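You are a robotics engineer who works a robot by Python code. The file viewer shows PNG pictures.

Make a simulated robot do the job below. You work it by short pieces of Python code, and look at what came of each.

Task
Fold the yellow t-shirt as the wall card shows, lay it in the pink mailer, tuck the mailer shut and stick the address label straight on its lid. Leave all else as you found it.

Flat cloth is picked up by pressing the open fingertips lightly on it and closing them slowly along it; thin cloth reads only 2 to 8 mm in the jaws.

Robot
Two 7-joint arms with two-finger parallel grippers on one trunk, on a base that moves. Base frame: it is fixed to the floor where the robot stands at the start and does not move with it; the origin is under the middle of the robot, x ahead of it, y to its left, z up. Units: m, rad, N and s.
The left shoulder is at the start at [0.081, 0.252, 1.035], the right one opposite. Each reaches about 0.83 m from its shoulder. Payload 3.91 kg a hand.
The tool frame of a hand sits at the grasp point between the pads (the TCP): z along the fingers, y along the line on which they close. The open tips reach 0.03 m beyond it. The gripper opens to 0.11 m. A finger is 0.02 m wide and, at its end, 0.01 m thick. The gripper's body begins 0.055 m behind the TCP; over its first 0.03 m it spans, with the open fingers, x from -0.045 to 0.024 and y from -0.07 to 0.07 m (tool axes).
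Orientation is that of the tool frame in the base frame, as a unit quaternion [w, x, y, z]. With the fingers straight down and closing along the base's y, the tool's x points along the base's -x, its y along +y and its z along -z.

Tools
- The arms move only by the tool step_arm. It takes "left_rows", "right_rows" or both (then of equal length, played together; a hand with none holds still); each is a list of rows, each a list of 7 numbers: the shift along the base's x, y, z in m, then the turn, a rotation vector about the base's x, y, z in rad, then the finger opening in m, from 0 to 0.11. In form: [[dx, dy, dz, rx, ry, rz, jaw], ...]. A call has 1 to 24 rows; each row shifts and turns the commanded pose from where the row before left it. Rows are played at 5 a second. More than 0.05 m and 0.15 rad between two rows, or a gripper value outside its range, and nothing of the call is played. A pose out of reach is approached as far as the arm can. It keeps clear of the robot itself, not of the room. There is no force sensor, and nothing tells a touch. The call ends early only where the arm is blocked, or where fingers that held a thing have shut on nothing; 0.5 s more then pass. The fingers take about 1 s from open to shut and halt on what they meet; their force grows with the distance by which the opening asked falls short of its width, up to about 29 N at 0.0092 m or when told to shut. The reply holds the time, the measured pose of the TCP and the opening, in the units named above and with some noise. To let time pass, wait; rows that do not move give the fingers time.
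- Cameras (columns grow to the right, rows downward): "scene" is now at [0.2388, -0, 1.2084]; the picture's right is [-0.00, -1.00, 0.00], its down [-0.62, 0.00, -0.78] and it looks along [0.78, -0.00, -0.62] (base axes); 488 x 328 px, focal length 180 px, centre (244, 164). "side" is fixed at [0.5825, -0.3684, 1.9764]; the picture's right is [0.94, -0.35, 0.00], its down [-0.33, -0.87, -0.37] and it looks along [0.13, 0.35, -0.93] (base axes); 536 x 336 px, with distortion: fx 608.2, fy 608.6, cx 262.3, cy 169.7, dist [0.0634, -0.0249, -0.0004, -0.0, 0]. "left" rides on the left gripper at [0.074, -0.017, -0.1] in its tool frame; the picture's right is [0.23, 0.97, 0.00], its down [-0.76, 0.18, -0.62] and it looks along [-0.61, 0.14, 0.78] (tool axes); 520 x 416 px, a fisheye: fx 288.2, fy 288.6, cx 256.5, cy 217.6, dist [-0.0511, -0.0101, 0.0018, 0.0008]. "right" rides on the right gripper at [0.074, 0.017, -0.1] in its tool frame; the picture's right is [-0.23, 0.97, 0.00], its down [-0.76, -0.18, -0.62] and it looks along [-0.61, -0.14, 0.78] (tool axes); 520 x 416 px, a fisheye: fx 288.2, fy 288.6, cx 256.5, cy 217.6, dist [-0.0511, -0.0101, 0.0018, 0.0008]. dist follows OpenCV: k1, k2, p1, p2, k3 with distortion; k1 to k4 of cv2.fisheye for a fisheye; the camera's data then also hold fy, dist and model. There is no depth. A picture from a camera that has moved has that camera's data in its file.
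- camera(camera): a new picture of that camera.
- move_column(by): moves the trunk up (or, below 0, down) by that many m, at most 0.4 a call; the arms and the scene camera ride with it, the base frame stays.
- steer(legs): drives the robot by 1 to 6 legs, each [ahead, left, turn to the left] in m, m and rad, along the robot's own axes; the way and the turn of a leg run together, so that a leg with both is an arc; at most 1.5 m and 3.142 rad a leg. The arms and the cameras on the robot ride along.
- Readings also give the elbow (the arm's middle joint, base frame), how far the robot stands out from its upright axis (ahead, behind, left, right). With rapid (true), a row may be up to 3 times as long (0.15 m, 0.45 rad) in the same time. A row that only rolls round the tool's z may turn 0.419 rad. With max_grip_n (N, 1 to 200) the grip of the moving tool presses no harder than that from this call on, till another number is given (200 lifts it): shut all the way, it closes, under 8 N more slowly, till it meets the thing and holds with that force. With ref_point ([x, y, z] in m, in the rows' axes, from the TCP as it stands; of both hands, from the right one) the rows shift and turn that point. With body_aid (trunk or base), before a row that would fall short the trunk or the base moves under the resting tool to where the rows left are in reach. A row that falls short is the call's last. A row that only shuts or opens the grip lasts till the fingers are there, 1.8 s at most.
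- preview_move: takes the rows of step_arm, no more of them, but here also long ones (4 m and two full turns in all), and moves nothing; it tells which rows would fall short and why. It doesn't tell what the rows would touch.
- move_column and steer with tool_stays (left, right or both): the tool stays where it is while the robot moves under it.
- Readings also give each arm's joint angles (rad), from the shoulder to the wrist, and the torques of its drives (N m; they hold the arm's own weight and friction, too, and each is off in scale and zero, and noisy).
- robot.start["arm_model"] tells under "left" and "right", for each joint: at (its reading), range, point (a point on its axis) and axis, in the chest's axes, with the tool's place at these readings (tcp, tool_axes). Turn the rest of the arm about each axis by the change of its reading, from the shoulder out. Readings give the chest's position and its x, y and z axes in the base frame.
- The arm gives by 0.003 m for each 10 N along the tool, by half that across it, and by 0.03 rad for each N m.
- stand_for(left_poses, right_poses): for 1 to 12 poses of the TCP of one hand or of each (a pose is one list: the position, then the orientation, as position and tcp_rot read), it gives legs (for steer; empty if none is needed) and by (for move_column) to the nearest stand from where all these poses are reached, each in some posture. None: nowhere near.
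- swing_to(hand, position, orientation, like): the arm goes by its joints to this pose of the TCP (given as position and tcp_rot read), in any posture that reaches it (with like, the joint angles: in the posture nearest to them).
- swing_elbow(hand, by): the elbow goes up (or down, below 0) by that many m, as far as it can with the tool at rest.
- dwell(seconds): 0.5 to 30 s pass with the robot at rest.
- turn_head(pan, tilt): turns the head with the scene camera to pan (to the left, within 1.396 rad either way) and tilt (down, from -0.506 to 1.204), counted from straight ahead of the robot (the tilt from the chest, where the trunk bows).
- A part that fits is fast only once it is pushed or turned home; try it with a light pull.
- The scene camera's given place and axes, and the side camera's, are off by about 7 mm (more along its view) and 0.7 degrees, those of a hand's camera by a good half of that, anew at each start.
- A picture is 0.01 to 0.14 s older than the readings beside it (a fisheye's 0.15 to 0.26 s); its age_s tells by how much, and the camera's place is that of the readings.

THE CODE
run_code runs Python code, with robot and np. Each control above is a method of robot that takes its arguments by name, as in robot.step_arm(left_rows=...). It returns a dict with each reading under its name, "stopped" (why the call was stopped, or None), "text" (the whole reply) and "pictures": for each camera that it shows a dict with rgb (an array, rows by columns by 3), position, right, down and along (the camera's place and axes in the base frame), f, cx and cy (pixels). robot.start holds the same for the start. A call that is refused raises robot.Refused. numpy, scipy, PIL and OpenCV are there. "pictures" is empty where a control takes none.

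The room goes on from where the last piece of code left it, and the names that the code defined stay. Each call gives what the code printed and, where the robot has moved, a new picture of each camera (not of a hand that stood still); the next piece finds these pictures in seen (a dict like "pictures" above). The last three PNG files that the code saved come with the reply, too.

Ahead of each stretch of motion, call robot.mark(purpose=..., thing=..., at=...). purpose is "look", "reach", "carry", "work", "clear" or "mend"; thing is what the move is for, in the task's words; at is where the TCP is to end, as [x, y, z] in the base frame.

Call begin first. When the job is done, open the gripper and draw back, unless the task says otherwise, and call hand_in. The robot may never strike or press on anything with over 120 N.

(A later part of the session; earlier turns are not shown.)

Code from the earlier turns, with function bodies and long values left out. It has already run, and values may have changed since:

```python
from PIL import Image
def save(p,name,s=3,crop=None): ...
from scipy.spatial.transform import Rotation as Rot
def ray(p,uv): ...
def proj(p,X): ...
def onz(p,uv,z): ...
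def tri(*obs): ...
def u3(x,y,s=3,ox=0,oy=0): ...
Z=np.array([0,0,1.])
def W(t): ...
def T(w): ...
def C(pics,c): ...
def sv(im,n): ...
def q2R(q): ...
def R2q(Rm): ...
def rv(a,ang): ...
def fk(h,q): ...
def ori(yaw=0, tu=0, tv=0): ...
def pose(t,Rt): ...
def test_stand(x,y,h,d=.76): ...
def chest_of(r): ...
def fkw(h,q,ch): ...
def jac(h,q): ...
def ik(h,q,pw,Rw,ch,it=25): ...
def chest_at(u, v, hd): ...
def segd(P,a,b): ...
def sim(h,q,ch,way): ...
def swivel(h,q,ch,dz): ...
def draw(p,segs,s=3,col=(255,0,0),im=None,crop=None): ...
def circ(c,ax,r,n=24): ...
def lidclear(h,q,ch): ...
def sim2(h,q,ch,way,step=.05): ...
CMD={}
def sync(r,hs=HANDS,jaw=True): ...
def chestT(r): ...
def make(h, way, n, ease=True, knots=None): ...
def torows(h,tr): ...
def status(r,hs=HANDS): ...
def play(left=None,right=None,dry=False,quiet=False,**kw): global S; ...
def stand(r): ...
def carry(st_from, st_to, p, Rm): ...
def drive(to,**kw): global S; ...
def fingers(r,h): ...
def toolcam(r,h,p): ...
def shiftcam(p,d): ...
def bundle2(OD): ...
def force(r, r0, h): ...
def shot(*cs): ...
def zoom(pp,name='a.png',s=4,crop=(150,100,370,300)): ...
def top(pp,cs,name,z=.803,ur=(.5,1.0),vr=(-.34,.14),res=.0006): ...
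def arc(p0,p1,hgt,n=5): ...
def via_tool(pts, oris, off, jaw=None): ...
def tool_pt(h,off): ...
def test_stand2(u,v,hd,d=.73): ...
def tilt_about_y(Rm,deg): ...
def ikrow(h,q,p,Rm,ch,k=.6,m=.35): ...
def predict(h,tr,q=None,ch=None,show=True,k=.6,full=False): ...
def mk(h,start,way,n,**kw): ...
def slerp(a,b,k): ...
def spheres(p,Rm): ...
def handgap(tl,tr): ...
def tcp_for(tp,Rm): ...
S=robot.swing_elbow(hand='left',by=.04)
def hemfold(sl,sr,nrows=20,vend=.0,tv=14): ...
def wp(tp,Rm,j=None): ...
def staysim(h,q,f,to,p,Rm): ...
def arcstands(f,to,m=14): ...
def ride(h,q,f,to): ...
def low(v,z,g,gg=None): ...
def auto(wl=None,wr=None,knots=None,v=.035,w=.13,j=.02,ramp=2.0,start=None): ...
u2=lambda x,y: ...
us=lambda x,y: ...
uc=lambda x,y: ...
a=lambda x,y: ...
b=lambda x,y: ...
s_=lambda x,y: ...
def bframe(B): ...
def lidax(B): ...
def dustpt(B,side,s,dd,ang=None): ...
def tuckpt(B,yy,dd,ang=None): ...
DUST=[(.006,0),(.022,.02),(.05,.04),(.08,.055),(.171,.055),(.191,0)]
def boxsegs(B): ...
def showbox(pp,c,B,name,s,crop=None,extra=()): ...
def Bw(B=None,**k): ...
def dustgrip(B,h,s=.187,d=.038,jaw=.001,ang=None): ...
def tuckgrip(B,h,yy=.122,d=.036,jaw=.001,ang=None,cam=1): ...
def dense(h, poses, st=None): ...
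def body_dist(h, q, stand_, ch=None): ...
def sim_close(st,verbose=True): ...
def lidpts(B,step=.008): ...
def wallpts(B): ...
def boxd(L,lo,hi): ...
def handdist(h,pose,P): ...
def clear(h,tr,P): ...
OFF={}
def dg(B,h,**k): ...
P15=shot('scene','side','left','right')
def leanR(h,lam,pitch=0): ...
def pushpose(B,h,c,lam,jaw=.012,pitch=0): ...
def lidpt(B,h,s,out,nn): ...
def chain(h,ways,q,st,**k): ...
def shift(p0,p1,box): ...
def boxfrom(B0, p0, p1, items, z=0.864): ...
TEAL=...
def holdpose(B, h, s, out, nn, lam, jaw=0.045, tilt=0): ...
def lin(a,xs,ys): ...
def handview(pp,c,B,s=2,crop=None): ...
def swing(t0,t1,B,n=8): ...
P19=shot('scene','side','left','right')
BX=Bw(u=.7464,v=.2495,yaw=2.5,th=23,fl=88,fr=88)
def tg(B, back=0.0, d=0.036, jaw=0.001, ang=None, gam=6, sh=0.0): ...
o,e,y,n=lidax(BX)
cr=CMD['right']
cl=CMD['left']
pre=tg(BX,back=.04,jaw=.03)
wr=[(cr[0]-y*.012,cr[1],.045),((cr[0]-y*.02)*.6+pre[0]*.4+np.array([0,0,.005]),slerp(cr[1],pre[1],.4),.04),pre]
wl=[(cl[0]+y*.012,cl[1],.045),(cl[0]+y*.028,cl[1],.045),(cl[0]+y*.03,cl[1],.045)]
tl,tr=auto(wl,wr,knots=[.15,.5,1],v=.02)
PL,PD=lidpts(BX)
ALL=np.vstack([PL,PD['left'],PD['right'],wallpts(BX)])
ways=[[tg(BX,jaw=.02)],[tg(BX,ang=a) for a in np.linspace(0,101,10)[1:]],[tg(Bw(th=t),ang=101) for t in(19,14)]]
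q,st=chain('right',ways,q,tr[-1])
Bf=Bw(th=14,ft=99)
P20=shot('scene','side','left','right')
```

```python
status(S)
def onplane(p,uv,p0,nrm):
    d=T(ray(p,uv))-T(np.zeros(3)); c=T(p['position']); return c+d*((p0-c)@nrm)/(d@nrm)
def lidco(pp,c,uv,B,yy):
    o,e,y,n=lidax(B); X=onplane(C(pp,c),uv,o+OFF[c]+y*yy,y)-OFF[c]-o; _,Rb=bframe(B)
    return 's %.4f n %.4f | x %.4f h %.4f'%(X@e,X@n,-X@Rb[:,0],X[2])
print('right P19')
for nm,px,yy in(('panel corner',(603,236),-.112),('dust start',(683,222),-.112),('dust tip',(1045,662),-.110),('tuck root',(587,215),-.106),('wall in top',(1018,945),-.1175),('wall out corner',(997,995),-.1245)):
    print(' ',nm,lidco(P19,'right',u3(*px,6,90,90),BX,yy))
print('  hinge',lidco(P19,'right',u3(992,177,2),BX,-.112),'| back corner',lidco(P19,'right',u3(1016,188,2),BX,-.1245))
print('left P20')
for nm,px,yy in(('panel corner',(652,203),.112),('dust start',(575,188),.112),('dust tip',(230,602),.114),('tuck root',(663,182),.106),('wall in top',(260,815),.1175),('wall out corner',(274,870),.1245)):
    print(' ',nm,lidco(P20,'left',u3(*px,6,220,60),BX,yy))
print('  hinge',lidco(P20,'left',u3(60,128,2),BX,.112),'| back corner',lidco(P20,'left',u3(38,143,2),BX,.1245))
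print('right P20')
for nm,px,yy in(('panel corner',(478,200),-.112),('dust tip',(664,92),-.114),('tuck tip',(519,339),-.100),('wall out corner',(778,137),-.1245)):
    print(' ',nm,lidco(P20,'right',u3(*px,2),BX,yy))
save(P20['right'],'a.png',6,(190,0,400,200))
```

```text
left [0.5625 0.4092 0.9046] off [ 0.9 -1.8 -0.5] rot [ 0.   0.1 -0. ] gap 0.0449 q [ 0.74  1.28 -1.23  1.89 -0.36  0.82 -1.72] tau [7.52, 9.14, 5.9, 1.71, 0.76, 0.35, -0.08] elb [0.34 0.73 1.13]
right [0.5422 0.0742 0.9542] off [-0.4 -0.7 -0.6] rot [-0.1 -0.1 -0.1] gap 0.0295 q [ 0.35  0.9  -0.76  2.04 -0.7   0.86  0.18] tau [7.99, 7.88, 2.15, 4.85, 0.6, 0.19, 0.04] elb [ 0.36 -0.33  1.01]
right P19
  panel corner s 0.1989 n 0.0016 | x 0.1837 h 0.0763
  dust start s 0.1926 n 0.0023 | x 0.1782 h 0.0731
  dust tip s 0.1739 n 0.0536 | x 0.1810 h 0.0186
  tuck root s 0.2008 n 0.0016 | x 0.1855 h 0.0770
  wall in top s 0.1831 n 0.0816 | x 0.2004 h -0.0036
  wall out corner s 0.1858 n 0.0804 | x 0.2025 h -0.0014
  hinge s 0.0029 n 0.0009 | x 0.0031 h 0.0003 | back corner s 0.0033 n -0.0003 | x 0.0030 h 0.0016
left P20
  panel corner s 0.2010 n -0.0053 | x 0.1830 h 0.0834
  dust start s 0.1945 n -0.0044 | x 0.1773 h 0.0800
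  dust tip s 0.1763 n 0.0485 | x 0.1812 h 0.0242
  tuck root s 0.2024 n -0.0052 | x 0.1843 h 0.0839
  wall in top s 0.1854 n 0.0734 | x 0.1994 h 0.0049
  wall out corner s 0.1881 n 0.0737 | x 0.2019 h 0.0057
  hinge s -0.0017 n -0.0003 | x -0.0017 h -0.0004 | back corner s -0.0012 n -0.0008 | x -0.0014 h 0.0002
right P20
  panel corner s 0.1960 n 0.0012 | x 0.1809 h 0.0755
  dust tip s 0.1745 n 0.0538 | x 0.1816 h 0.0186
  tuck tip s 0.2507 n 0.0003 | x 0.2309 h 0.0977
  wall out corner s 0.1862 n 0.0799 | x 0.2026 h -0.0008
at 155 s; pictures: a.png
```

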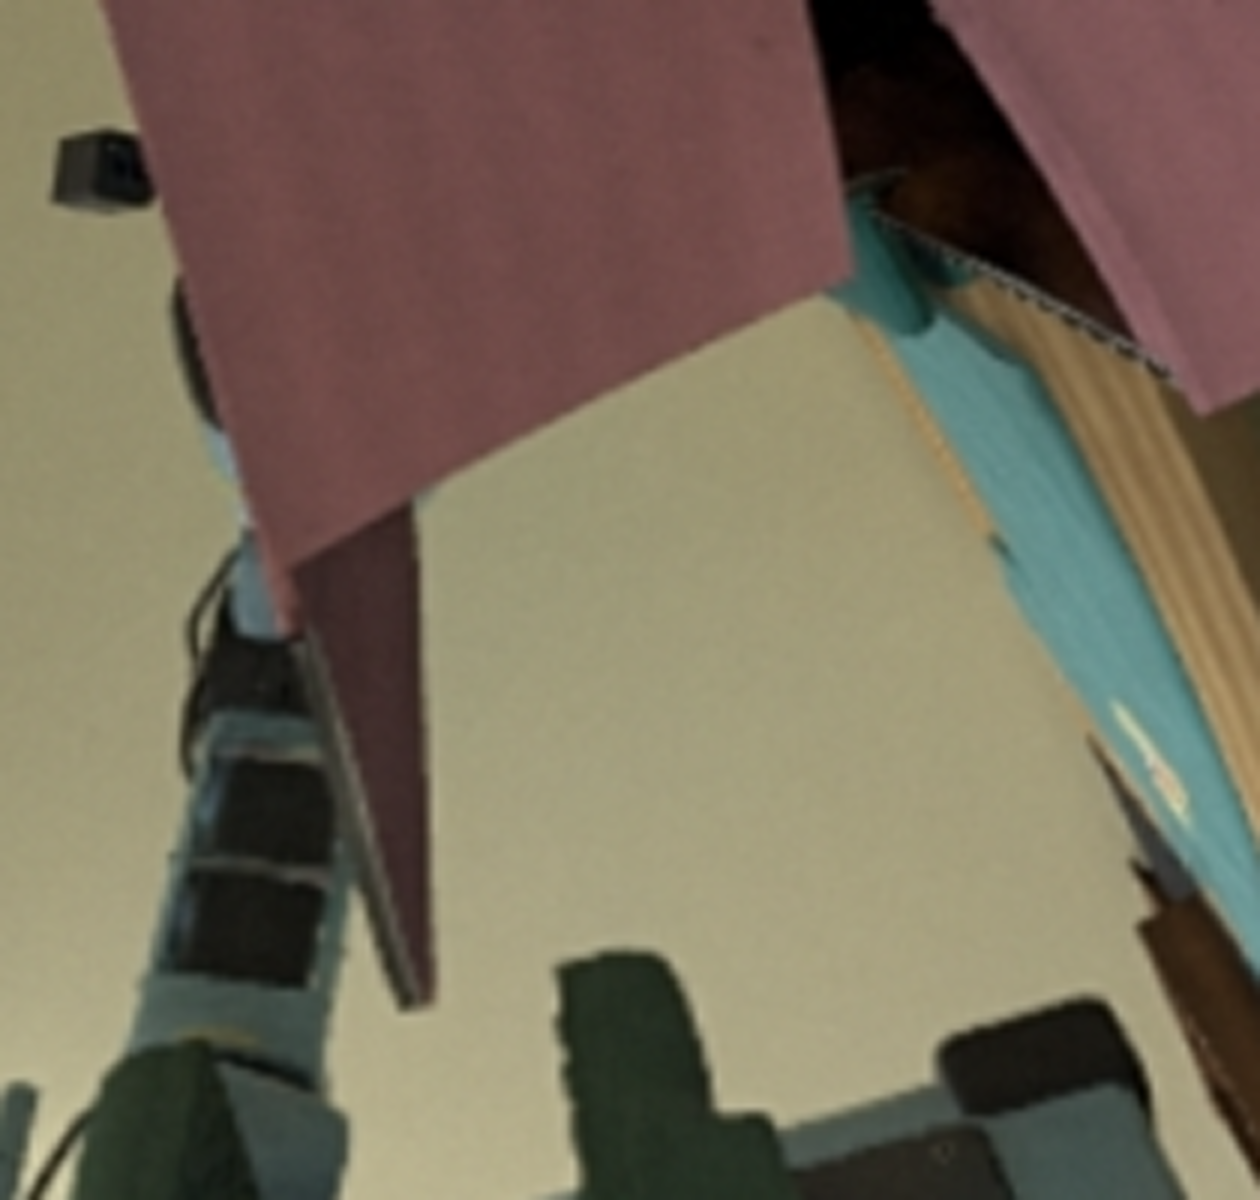

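```python
print('panel corner',lidco(P20,'right',u3(292,633,6,190,0),BX,-.112),'dust start',lidco(P20,'right',u3(292,570,6,190,0),BX,-.112))
BX=Bw(Lp=.199,t=.056,D=.2015); DUST[-2:]=[(.174,.055),(.1926,0)]
G=dict(back=.002,d=.039,gam=2)
wr=[tg(BX,back=.015,d=.039,gam=3,jaw=.024),tg(BX,jaw=.016,**G)]
_,tr=auto(None,wr,knots=[.6,1],v=.016)
for j in(.008,.001,.001): tr.append([tr[-1][0],tr[-1][1],j])
play(None,tr)
P21=shot('scene','side','left','right')
im=handview(P21,'right',BX,2); im=draw(C(P21,'right'),fingers(S,'right'),2,im=im); Image.fromarray(im).save('a.png')
showbox(P21,'side',BX,'b.png',8,(160,200,260,300))
```

```text
panel corner s 0.1990 n 0.0002 | x 0.1832 h 0.0776 dust start s 0.1930 n 0.0017 | x 0.1784 h 0.0738
right [0.5361 0.1118 0.9568] off [-0.1 -0.8 -0.1] rot [ 0.1 -0.2 -0.1] gap 0.002 q [ 0.38  0.86 -0.84  2.11 -0.81  0.67  0.26] tau [8.73, 7.44, 1.64, 5.09, 0.37, 0.03, 0.12] elb [ 0.36 -0.32  1.  ]
at 158 s; pictures: scene, right, side, a.png, b.png
```

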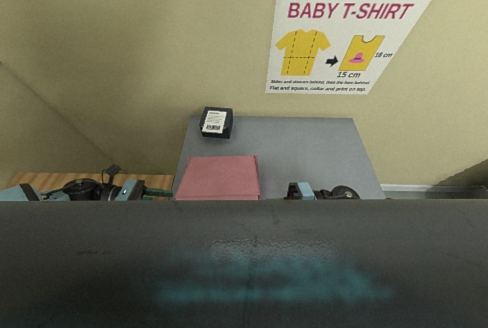

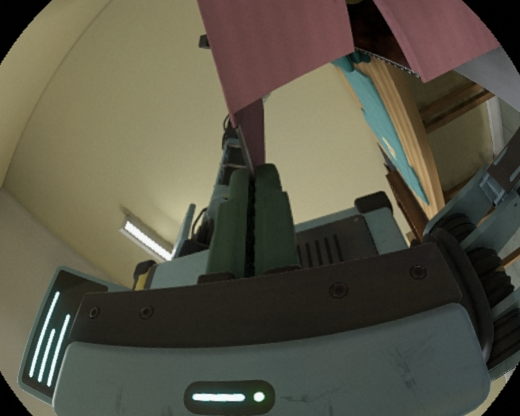

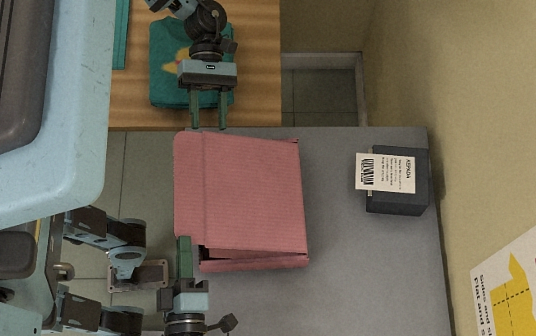

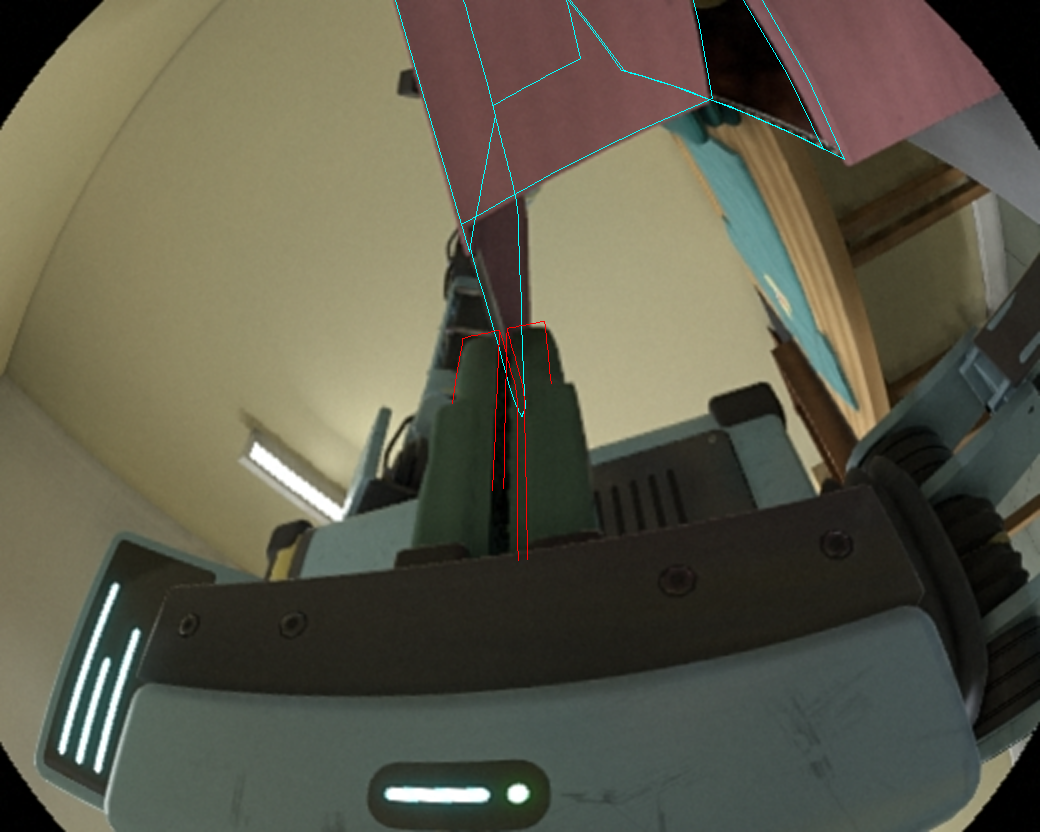

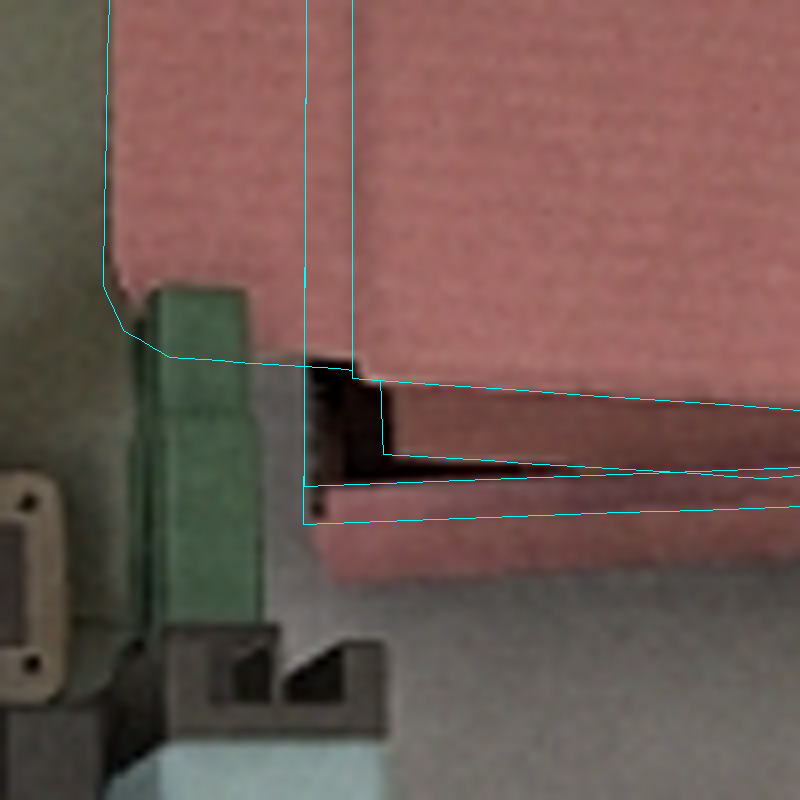

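```python
wr=[tg(BX,ang=a,**G) for a in np.linspace(0,95,13)[1:]]
_,tr=auto(None,wr,w=.125)
print(len(tr),robot.preview_move(right_rows=torows('right',tr))['text'])
robot.mark(purpose='work',thing='tuck flap of the pink mailer',at=[float(x) for x in W(tg(Bw(th=15),ang=101,**G)[0])])
play(None,tr)
P22=shot('scene','side','left','right')
B1=Bw(ft=93)
im=handview(P22,'right',B1,5,(150,60,400,280)); Image.fromarray(im).save('a.png')
Image.fromarray(handview(P22,'left',B1,5,(170,20,420,240))).save('b.png')
showbox(P22,'side',B1,'c.png',5,(150,100,340,300))
```

```text
16 every row is in reach
right [0.56   0.1124 0.9042] off [ 0.2 -1.2 -0.8] rot [-0.1  0.   0. ] gap 0.002 q [ 0.21  0.61 -0.56  1.92 -1.11  0.93 -1.27] tau [7.59, 5.59, 1.24, 6.07, 0.85, -0.08, -0.03] elb [ 0.33 -0.26  0.95]
at 161 s; pictures: scene, right, side, a.png, b.png, c.png
```

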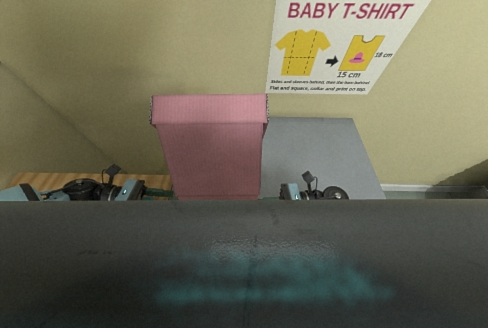

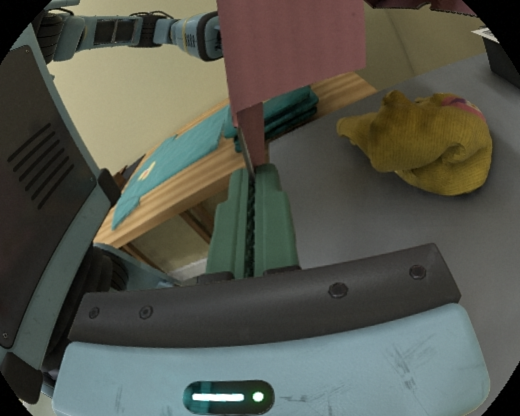

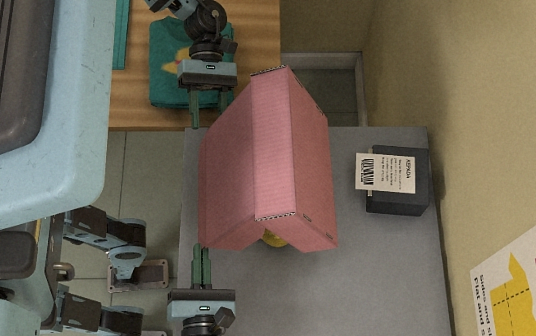

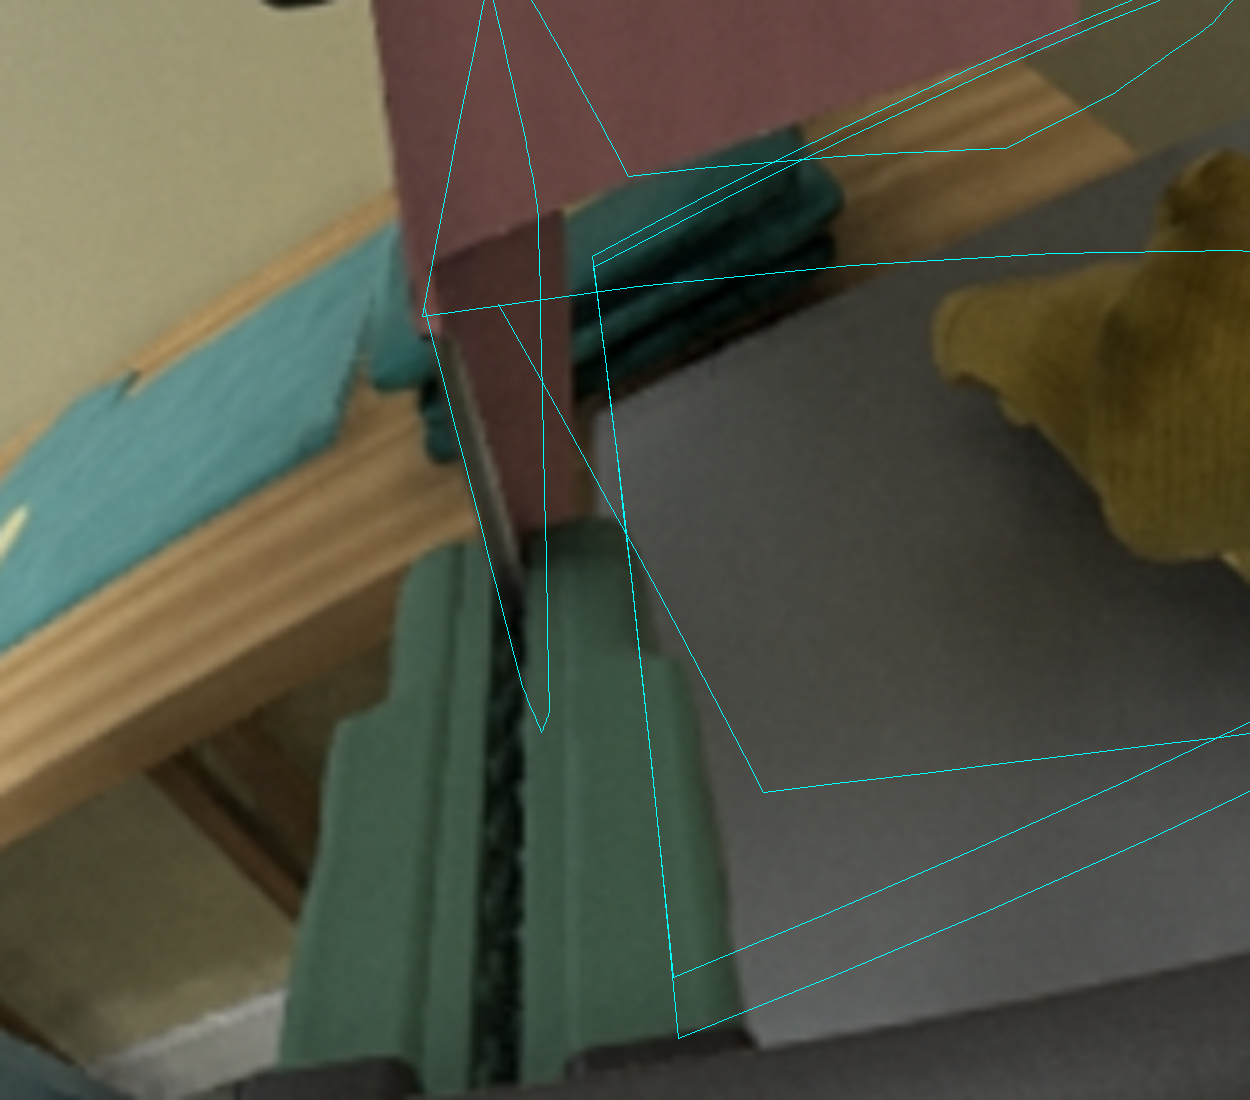

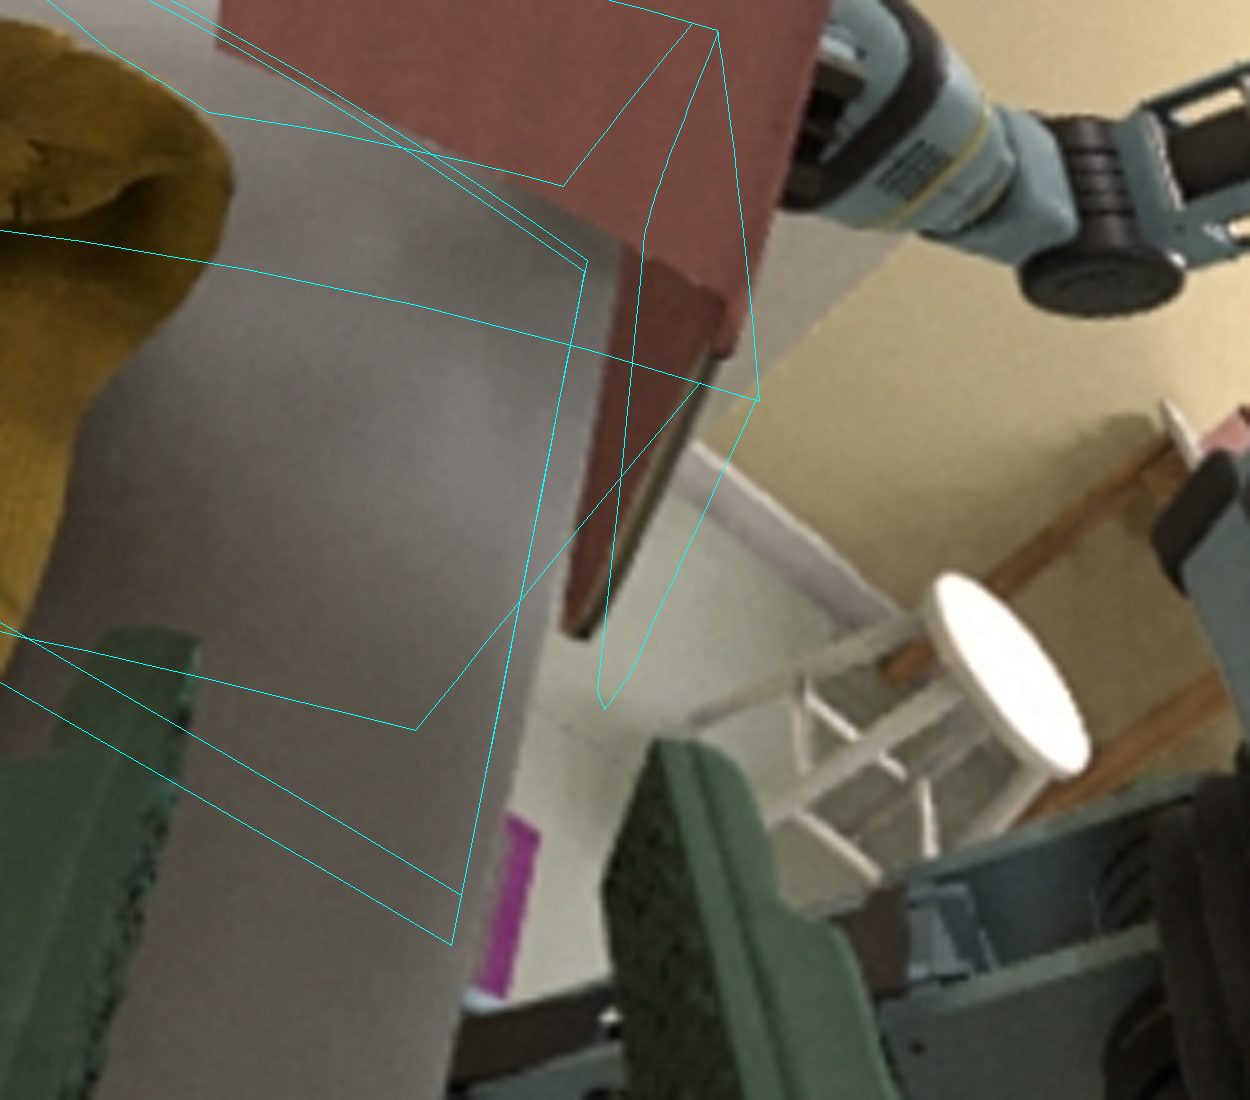

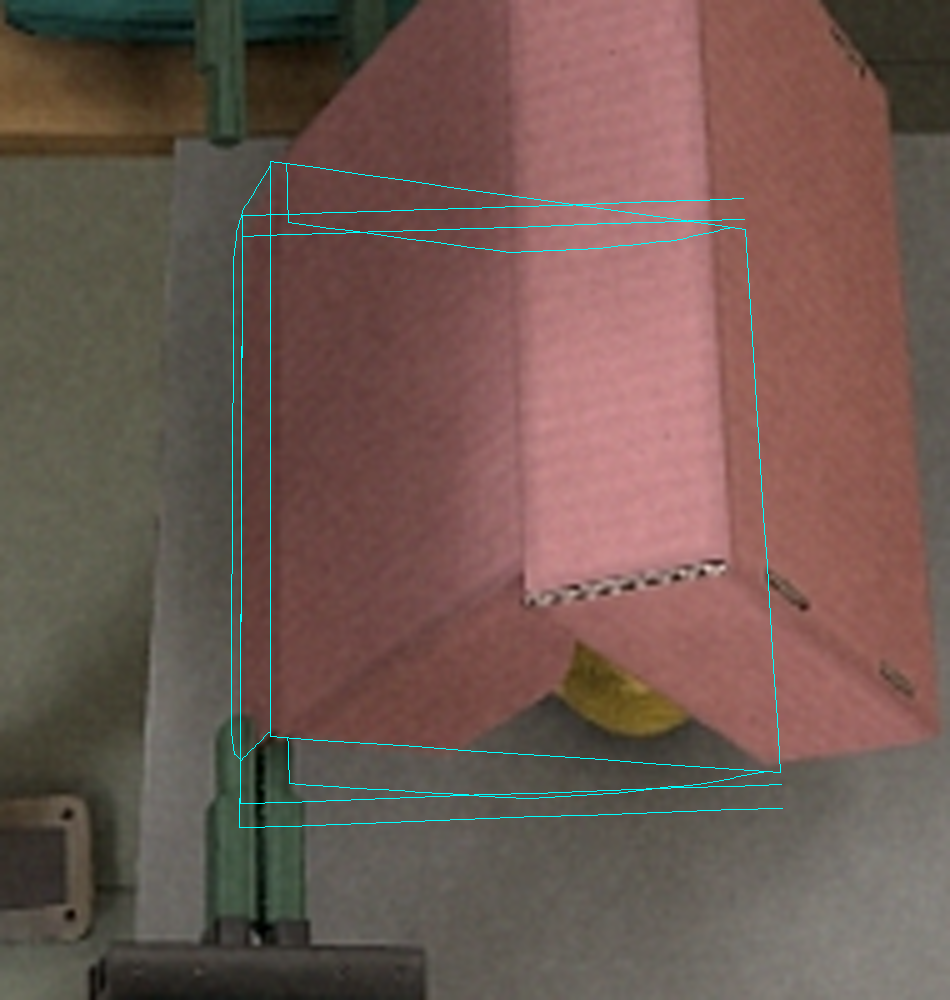

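```python
P23=shot('scene','side','left','right')
save(P23['left'],'a.png',2)
save(P23['right'],'b.png',2)
save(P23['side'],'c.png',4,(160,40,440,300))
print(S['right_finger_gap'])
```

```text
0.002
at 161 s; pictures: a.png, b.png, c.png
```

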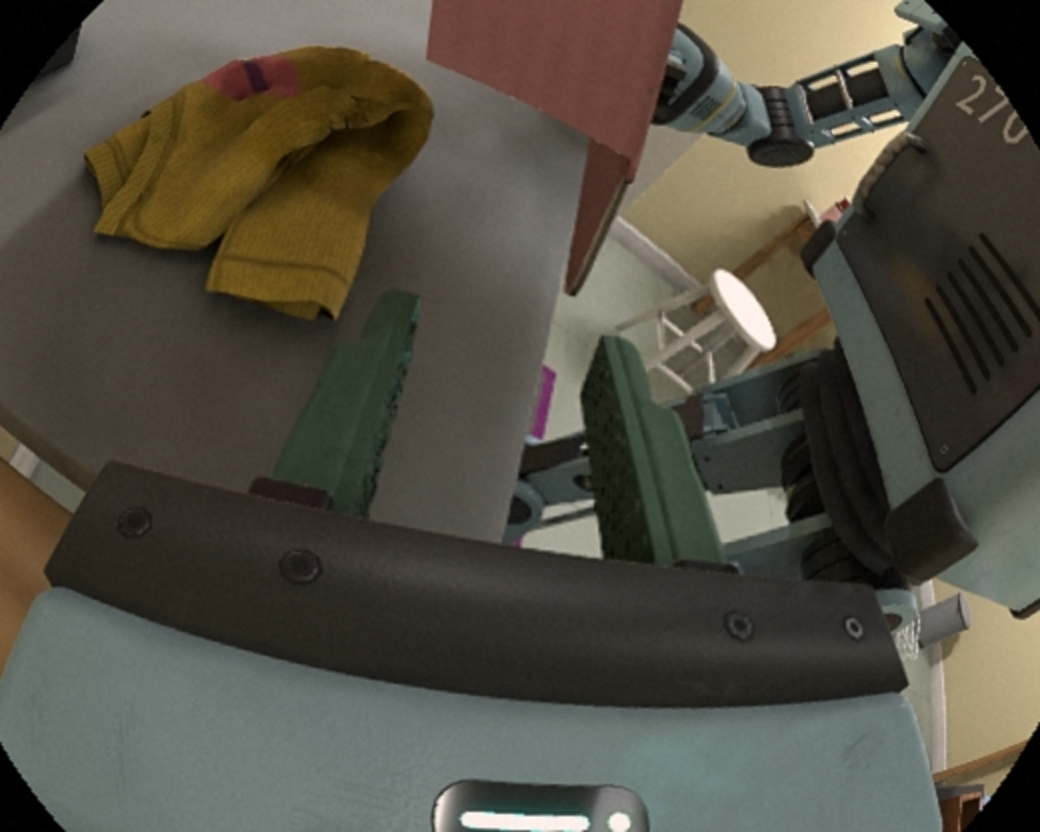

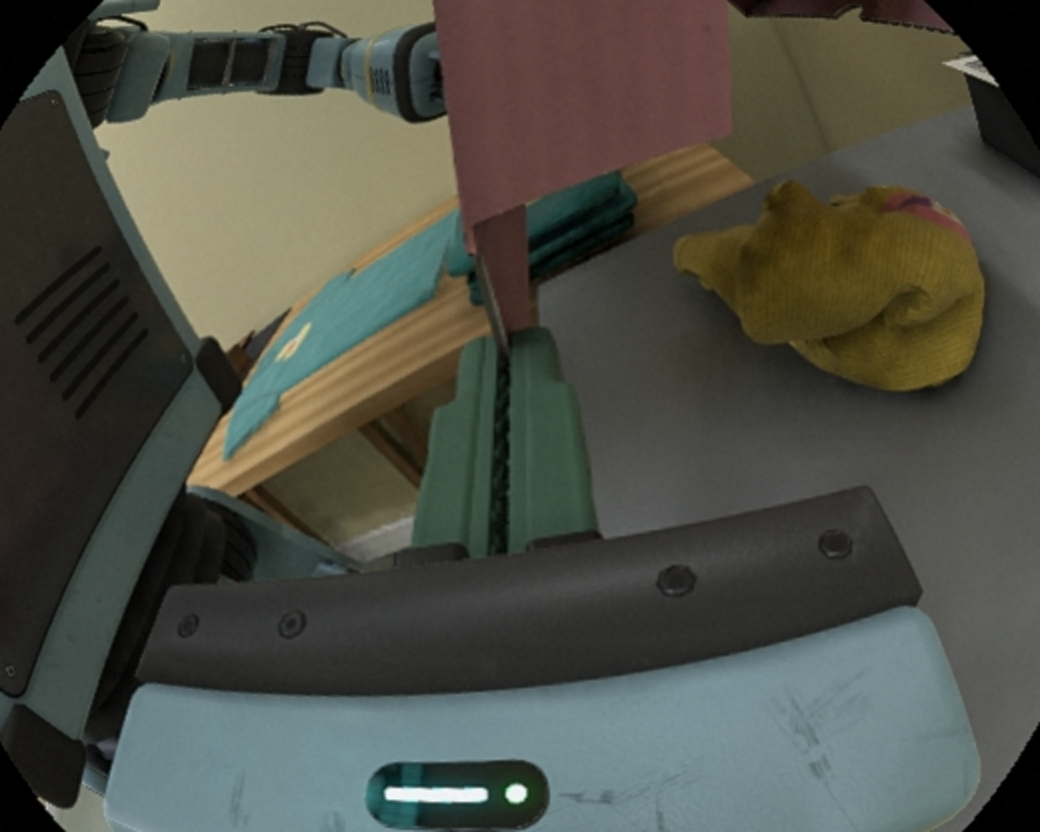

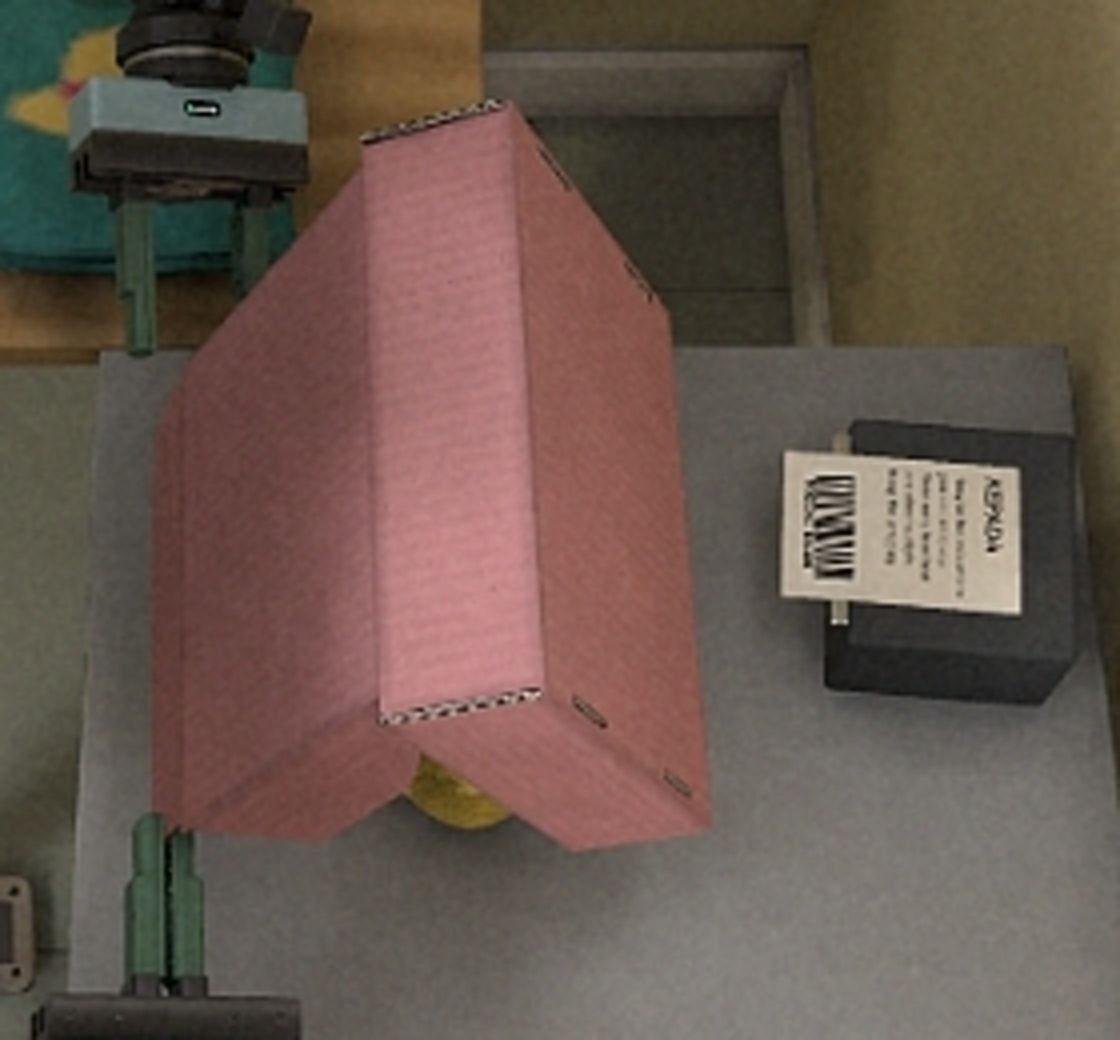

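```python
from scipy.optimize import least_squares
cl,cr_,sd=C(P23,'left'),C(P23,'right'),C(P23,'side')
for nm,px,z in(('collar far',(87,155),.806),('shoulder near',(100,230),.806),('shoulder2',(190,250),.81),('hem far',(208,288),.806),('hem near',(333,318),.804),('side',(365,230),.805),('loop',(420,150),.81)):
    print(nm,T(onz(cl,u3(*px,2),z)).round(3))
X,e=tri((cl,u3(256,74,2)),(cr_,u3(912,203,2))); print('print',T(X).round(3),e)
print('loop bottom',T(onz(cr_,u3(895,388,2),.803)).round(3),'side cam',T(onz(sd,u3(465,828,4,160,40),.82)).round(3))
# free model: pose of the body (6) + lid angle + tuck angle
def freepts(x):
    B=Bw(u=0,v=0,z=0,yaw=0,th=x[6],ft=x[7],fl=88,fr=88); Rb=Rot.from_rotvec(x[3:6]).as_matrix(); f=lambda p:np.array(x[:3])+Rb@np.array(p,float)
    H=.064; wo=.1245; D=.2025
    return dict(BRt=f((0,-wo,0)),BLt=f((0,wo,0)),BRb=f((0,-wo,-H)),BLb=f((0,wo,-H)),FRb=f((-D,-wo,-H)),FLb=f((-D,wo,-H)),FRt=f((-D,-wo,0)),FLt=f((-D,wo,0)),
      crR=f(tuckpt(B,-.112,0)),crL=f(tuckpt(B,.112,0)),dR=f(dustpt(B,'right',.174,.054)),dL=f(dustpt(B,'left',.174,.054)),tR=f(tuckpt(B,-.09,.056)),tL=f(tuckpt(B,.09,.056)),g=f(tuckpt(B,-.111,.038)))
s4=lambda x,y:u3(x,y,4,160,40)
obs=[('BRt',sd,s4(380,722)),('BLt',sd,s4(362,135)),('BRb',sd,s4(543,692)),('BLb',sd,s4(505,98)),('FRb',sd,s4(712,828)),('FLb',sd,s4(670,312)),('FRt',sd,s4(573,851)),('dR',sd,s4(318,842)),
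     ('crL',cl,u3(633,181,2)),('dL',cl,u3(427,59,2)),('crR',cr_,u3(472,254,2)),('dR',cr_,u3(732,133,2)),('tL',cl,u3(571,294,2))]
def fitfree(obs,x0,off=True):
    def res(x):
        P=freepts(x); return np.concatenate([proj(c,W(P[k]+(OFF['right'] if c is cr_ and off else 0)))-np.array(uv) for k,c,uv in obs])
    r=least_squares(res,x0,loss='soft_l1'); return r.x,r.fun.reshape(-1,2)
x,e=fitfree(obs,[.65,.25,1.12,0,-2.2,0,45,8]); XF=x
print(x.round(3),'rot deg',np.degrees(x[3:6]).round(1)); print(e.round(1).tolist()); print({k:v.round(3).tolist() for k,v in freepts(x).items()})
```

```text
collar far [0.773 0.309 0.806]
shoulder near [0.724 0.344 0.806]
shoulder2 [0.679 0.33  0.81 ]
hem far [0.662 0.339 0.806]
hem near [0.608 0.314 0.804]
side [0.622 0.249 0.805]
loop [0.629 0.15  0.81 ]
print [0.727 0.229 0.844] [array([-0.5, -1.3]), array([-0.7,  1.5])]
loop bottom [0.675 0.173 0.803] side cam [0.697 0.164 0.82 ]
[ 0.655  0.243  1.12   0.04  -1.99   0.013 50.699  6.811] rot deg [   2.3 -114.     0.8]
[[-0.6, 4.2], [0.6, 2.3], [-0.7, 5.5], [1.6, 2.2], [0.1, 1.7], [1.0, -0.3], [-0.3, 0.4], [-0.9, -2.9], [-0.1, 2.7], [2.3, 0.2], [0.7, -3.4], [0.1, -1.7], [-0.3, 2.7]]
{'BRt': [0.659, 0.119, 1.119], 'BLt': [0.65, 0.368, 1.121], 'BRb': [0.717, 0.121, 1.145], 'BLb': [0.709, 0.369, 1.147], 'FRb': [0.8, 0.125, 0.96], 'FLb': [0.791, 0.374, 0.962], 'FRt': [0.741, 0.123, 0.934], 'FLt': [0.733, 0.372, 0.936], 'crR': [0.569, 0.13, 0.941], 'crL': [0.562, 0.354, 0.943], 'dR': [0.629, 0.131, 0.939], 'dL': [0.621, 0.357, 0.941], 'tR': [0.549, 0.152, 0.889], 'tL': [0.543, 0.332, 0.89], 'g': [0.556, 0.131, 0.905]}
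at 161 s; pictures: none, as the robot has not moved
```

```python
P0c=freepts(XF); CR0=(P0c['crR']+P0c['crL'])/2; H0=[x.copy() if hasattr(x,'copy') else x for x in CMD['right']]; YAX=rv(Z,np.radians(2.5))@np.array([0,1.,0])
def carrypose(cr,roll,yaw=0):
    Rm=rv(Z,np.radians(yaw))@rv(YAX,np.radians(roll))
    return (np.array(cr)+Rm@(H0[0]-CR0),Rm@H0[1],.001),{k:np.array(cr)+Rm@(v-CR0) for k,v in P0c.items()}
print(CR0)
for vc in(-.05,-.10,-.16):
    print(vc)
    way=[carrypose((.568,.19,.975),6)[0],carrypose((.58,.05,1.03),25)[0],carrypose((.60,vc,1.055),50)[0]]
    way2=[carrypose((.62,vc,1.06),85)[0],carrypose((.63,vc,1.05),114)[0],carrypose((.63,vc,1.02),114)[0]]
    q,st=chain('right',[way,way2],np.array(S['right_joint angles']),CMD['right'])
    print(st[0].round(3))
print({k:v.round(3).tolist() for k,v in carrypose((.63,-.1,1.02),114)[1].items()})
print({k:v.round(3).tolist() for k,v in carrypose((.60,-.1,1.055),50)[1].items()})
```

```text
[0.5654 0.2417 0.9422]
-0.05
right q [-0.38  1.35  0.21  1.82 -0.25  1.41 -0.75] err 0.0000 margin 0.46 lid 0.130 step 0.10 elbow [ 0.3  -0.41  1.16]
right q [-0.72  1.77  0.25  1.72  0.19  1.42 -0.02] err 0.0001 margin 0.43 lid 0.323 step 0.10 elbow [ 0.39 -0.41  1.25]
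[ 0.606 -0.179  1.045]
-0.1
right q [-0.43  1.35  0.28  1.67 -0.24  1.56 -0.77] err 0.0000 margin 0.44 lid 0.130 step 0.10 elbow [ 0.3  -0.41  1.16]
right q [-0.75  1.72  0.29  1.57  0.14  1.57  0.02] err 0.0001 margin 0.40 lid 0.370 step 0.11 elbow [ 0.38 -0.41  1.24]
[ 0.606 -0.229  1.045]
-0.16
right q [-0.39  1.41  0.21  1.45 -0.19  1.75 -0.84] err 0.0001 margin 0.26 lid 0.130 step 0.10 elbow [ 0.31 -0.41  1.18]
right q [-0.81  1.78  0.25  1.35  0.2   1.78 -0.04] err 0.0000 margin 0.23 lid 0.428 step 0.12 elbow [ 0.4  -0.41  1.24]
[ 0.606 -0.289  1.045]
{'BRt': [0.761, -0.221, 0.868], 'BLt': [0.751, 0.027, 0.865], 'BRb': [0.761, -0.222, 0.804], 'BLb': [0.751, 0.027, 0.801], 'FRb': [0.559, -0.23, 0.804], 'FLb': [0.549, 0.019, 0.8], 'FRt': [0.559, -0.229, 0.868], 'FLt': [0.549, 0.019, 0.864], 'crR': [0.634, -0.212, 1.021], 'crL': [0.626, 0.012, 1.019], 'dR': [0.609, -0.214, 0.968], 'dL': [0.6, 0.011, 0.965], 'tR': [0.593, -0.191, 1.06], 'tL': [0.586, -0.011, 1.058], 'g': [0.607, -0.212, 1.048]}
{'BRt': [0.797, -0.218, 1.101], 'BLt': [0.79, 0.03, 1.101], 'BRb': [0.855, -0.217, 1.073], 'BLb': [0.847, 0.032, 1.073], 'FRb': [0.766, -0.22, 0.891], 'FLb': [0.759, 0.029, 0.891], 'FRt': [0.709, -0.221, 0.919], 'FLt': [0.701, 0.027, 0.919], 'crR': [0.603, -0.212, 1.055], 'crL': [0.597, 0.012, 1.055], 'dR': [0.64, -0.212, 1.008], 'dL': [0.633, 0.014, 1.008], 'tR': [0.55, -0.192, 1.036], 'tL': [0.545, -0.012, 1.036], 'g': [0.568, -0.212, 1.042]}
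at 161 s; pictures: none, as the robot has not moved
```

```python
way=[carrypose((.568,.19,.975),6)[0],carrypose((.58,.05,1.03),25)[0],carrypose((.60,-.08,1.06),50)[0]]
_,tr=auto(None,way,v=.024,w=.09,ramp=3)
print(len(tr),robot.preview_move(right_rows=torows('right',tr))['text'])
robot.mark(purpose='mend',thing='pink mailer',at=[float(x) for x in W(carrypose((.63,-.08,1.02),114)[0][0])])
play(None,tr)
P24=shot('scene','side','left','right')
save(P24['side'],'a.png',7,(200,130,360,280))
save(P24['left'],'b.png',4,(20,0,260,190))
save(P24['scene'],'c.png',5,(160,70,400,210))
```

```text
18 every row is in reach
right [ 0.57   -0.2107  1.0447] off [ 0.1 -1.5  0.1] rot [-0.3  0.3 -0.2] gap 0.002 q [-0.43  1.33  0.31  1.74 -0.26  1.51 -0.72] tau [7.12, 11.83, 3.78, 1.33, 1.18, 0.44, -0.13] elb [ 0.3  -0.41  1.16]
at 165 s; pictures: scene, right, side, a.png, b.png, c.png
```

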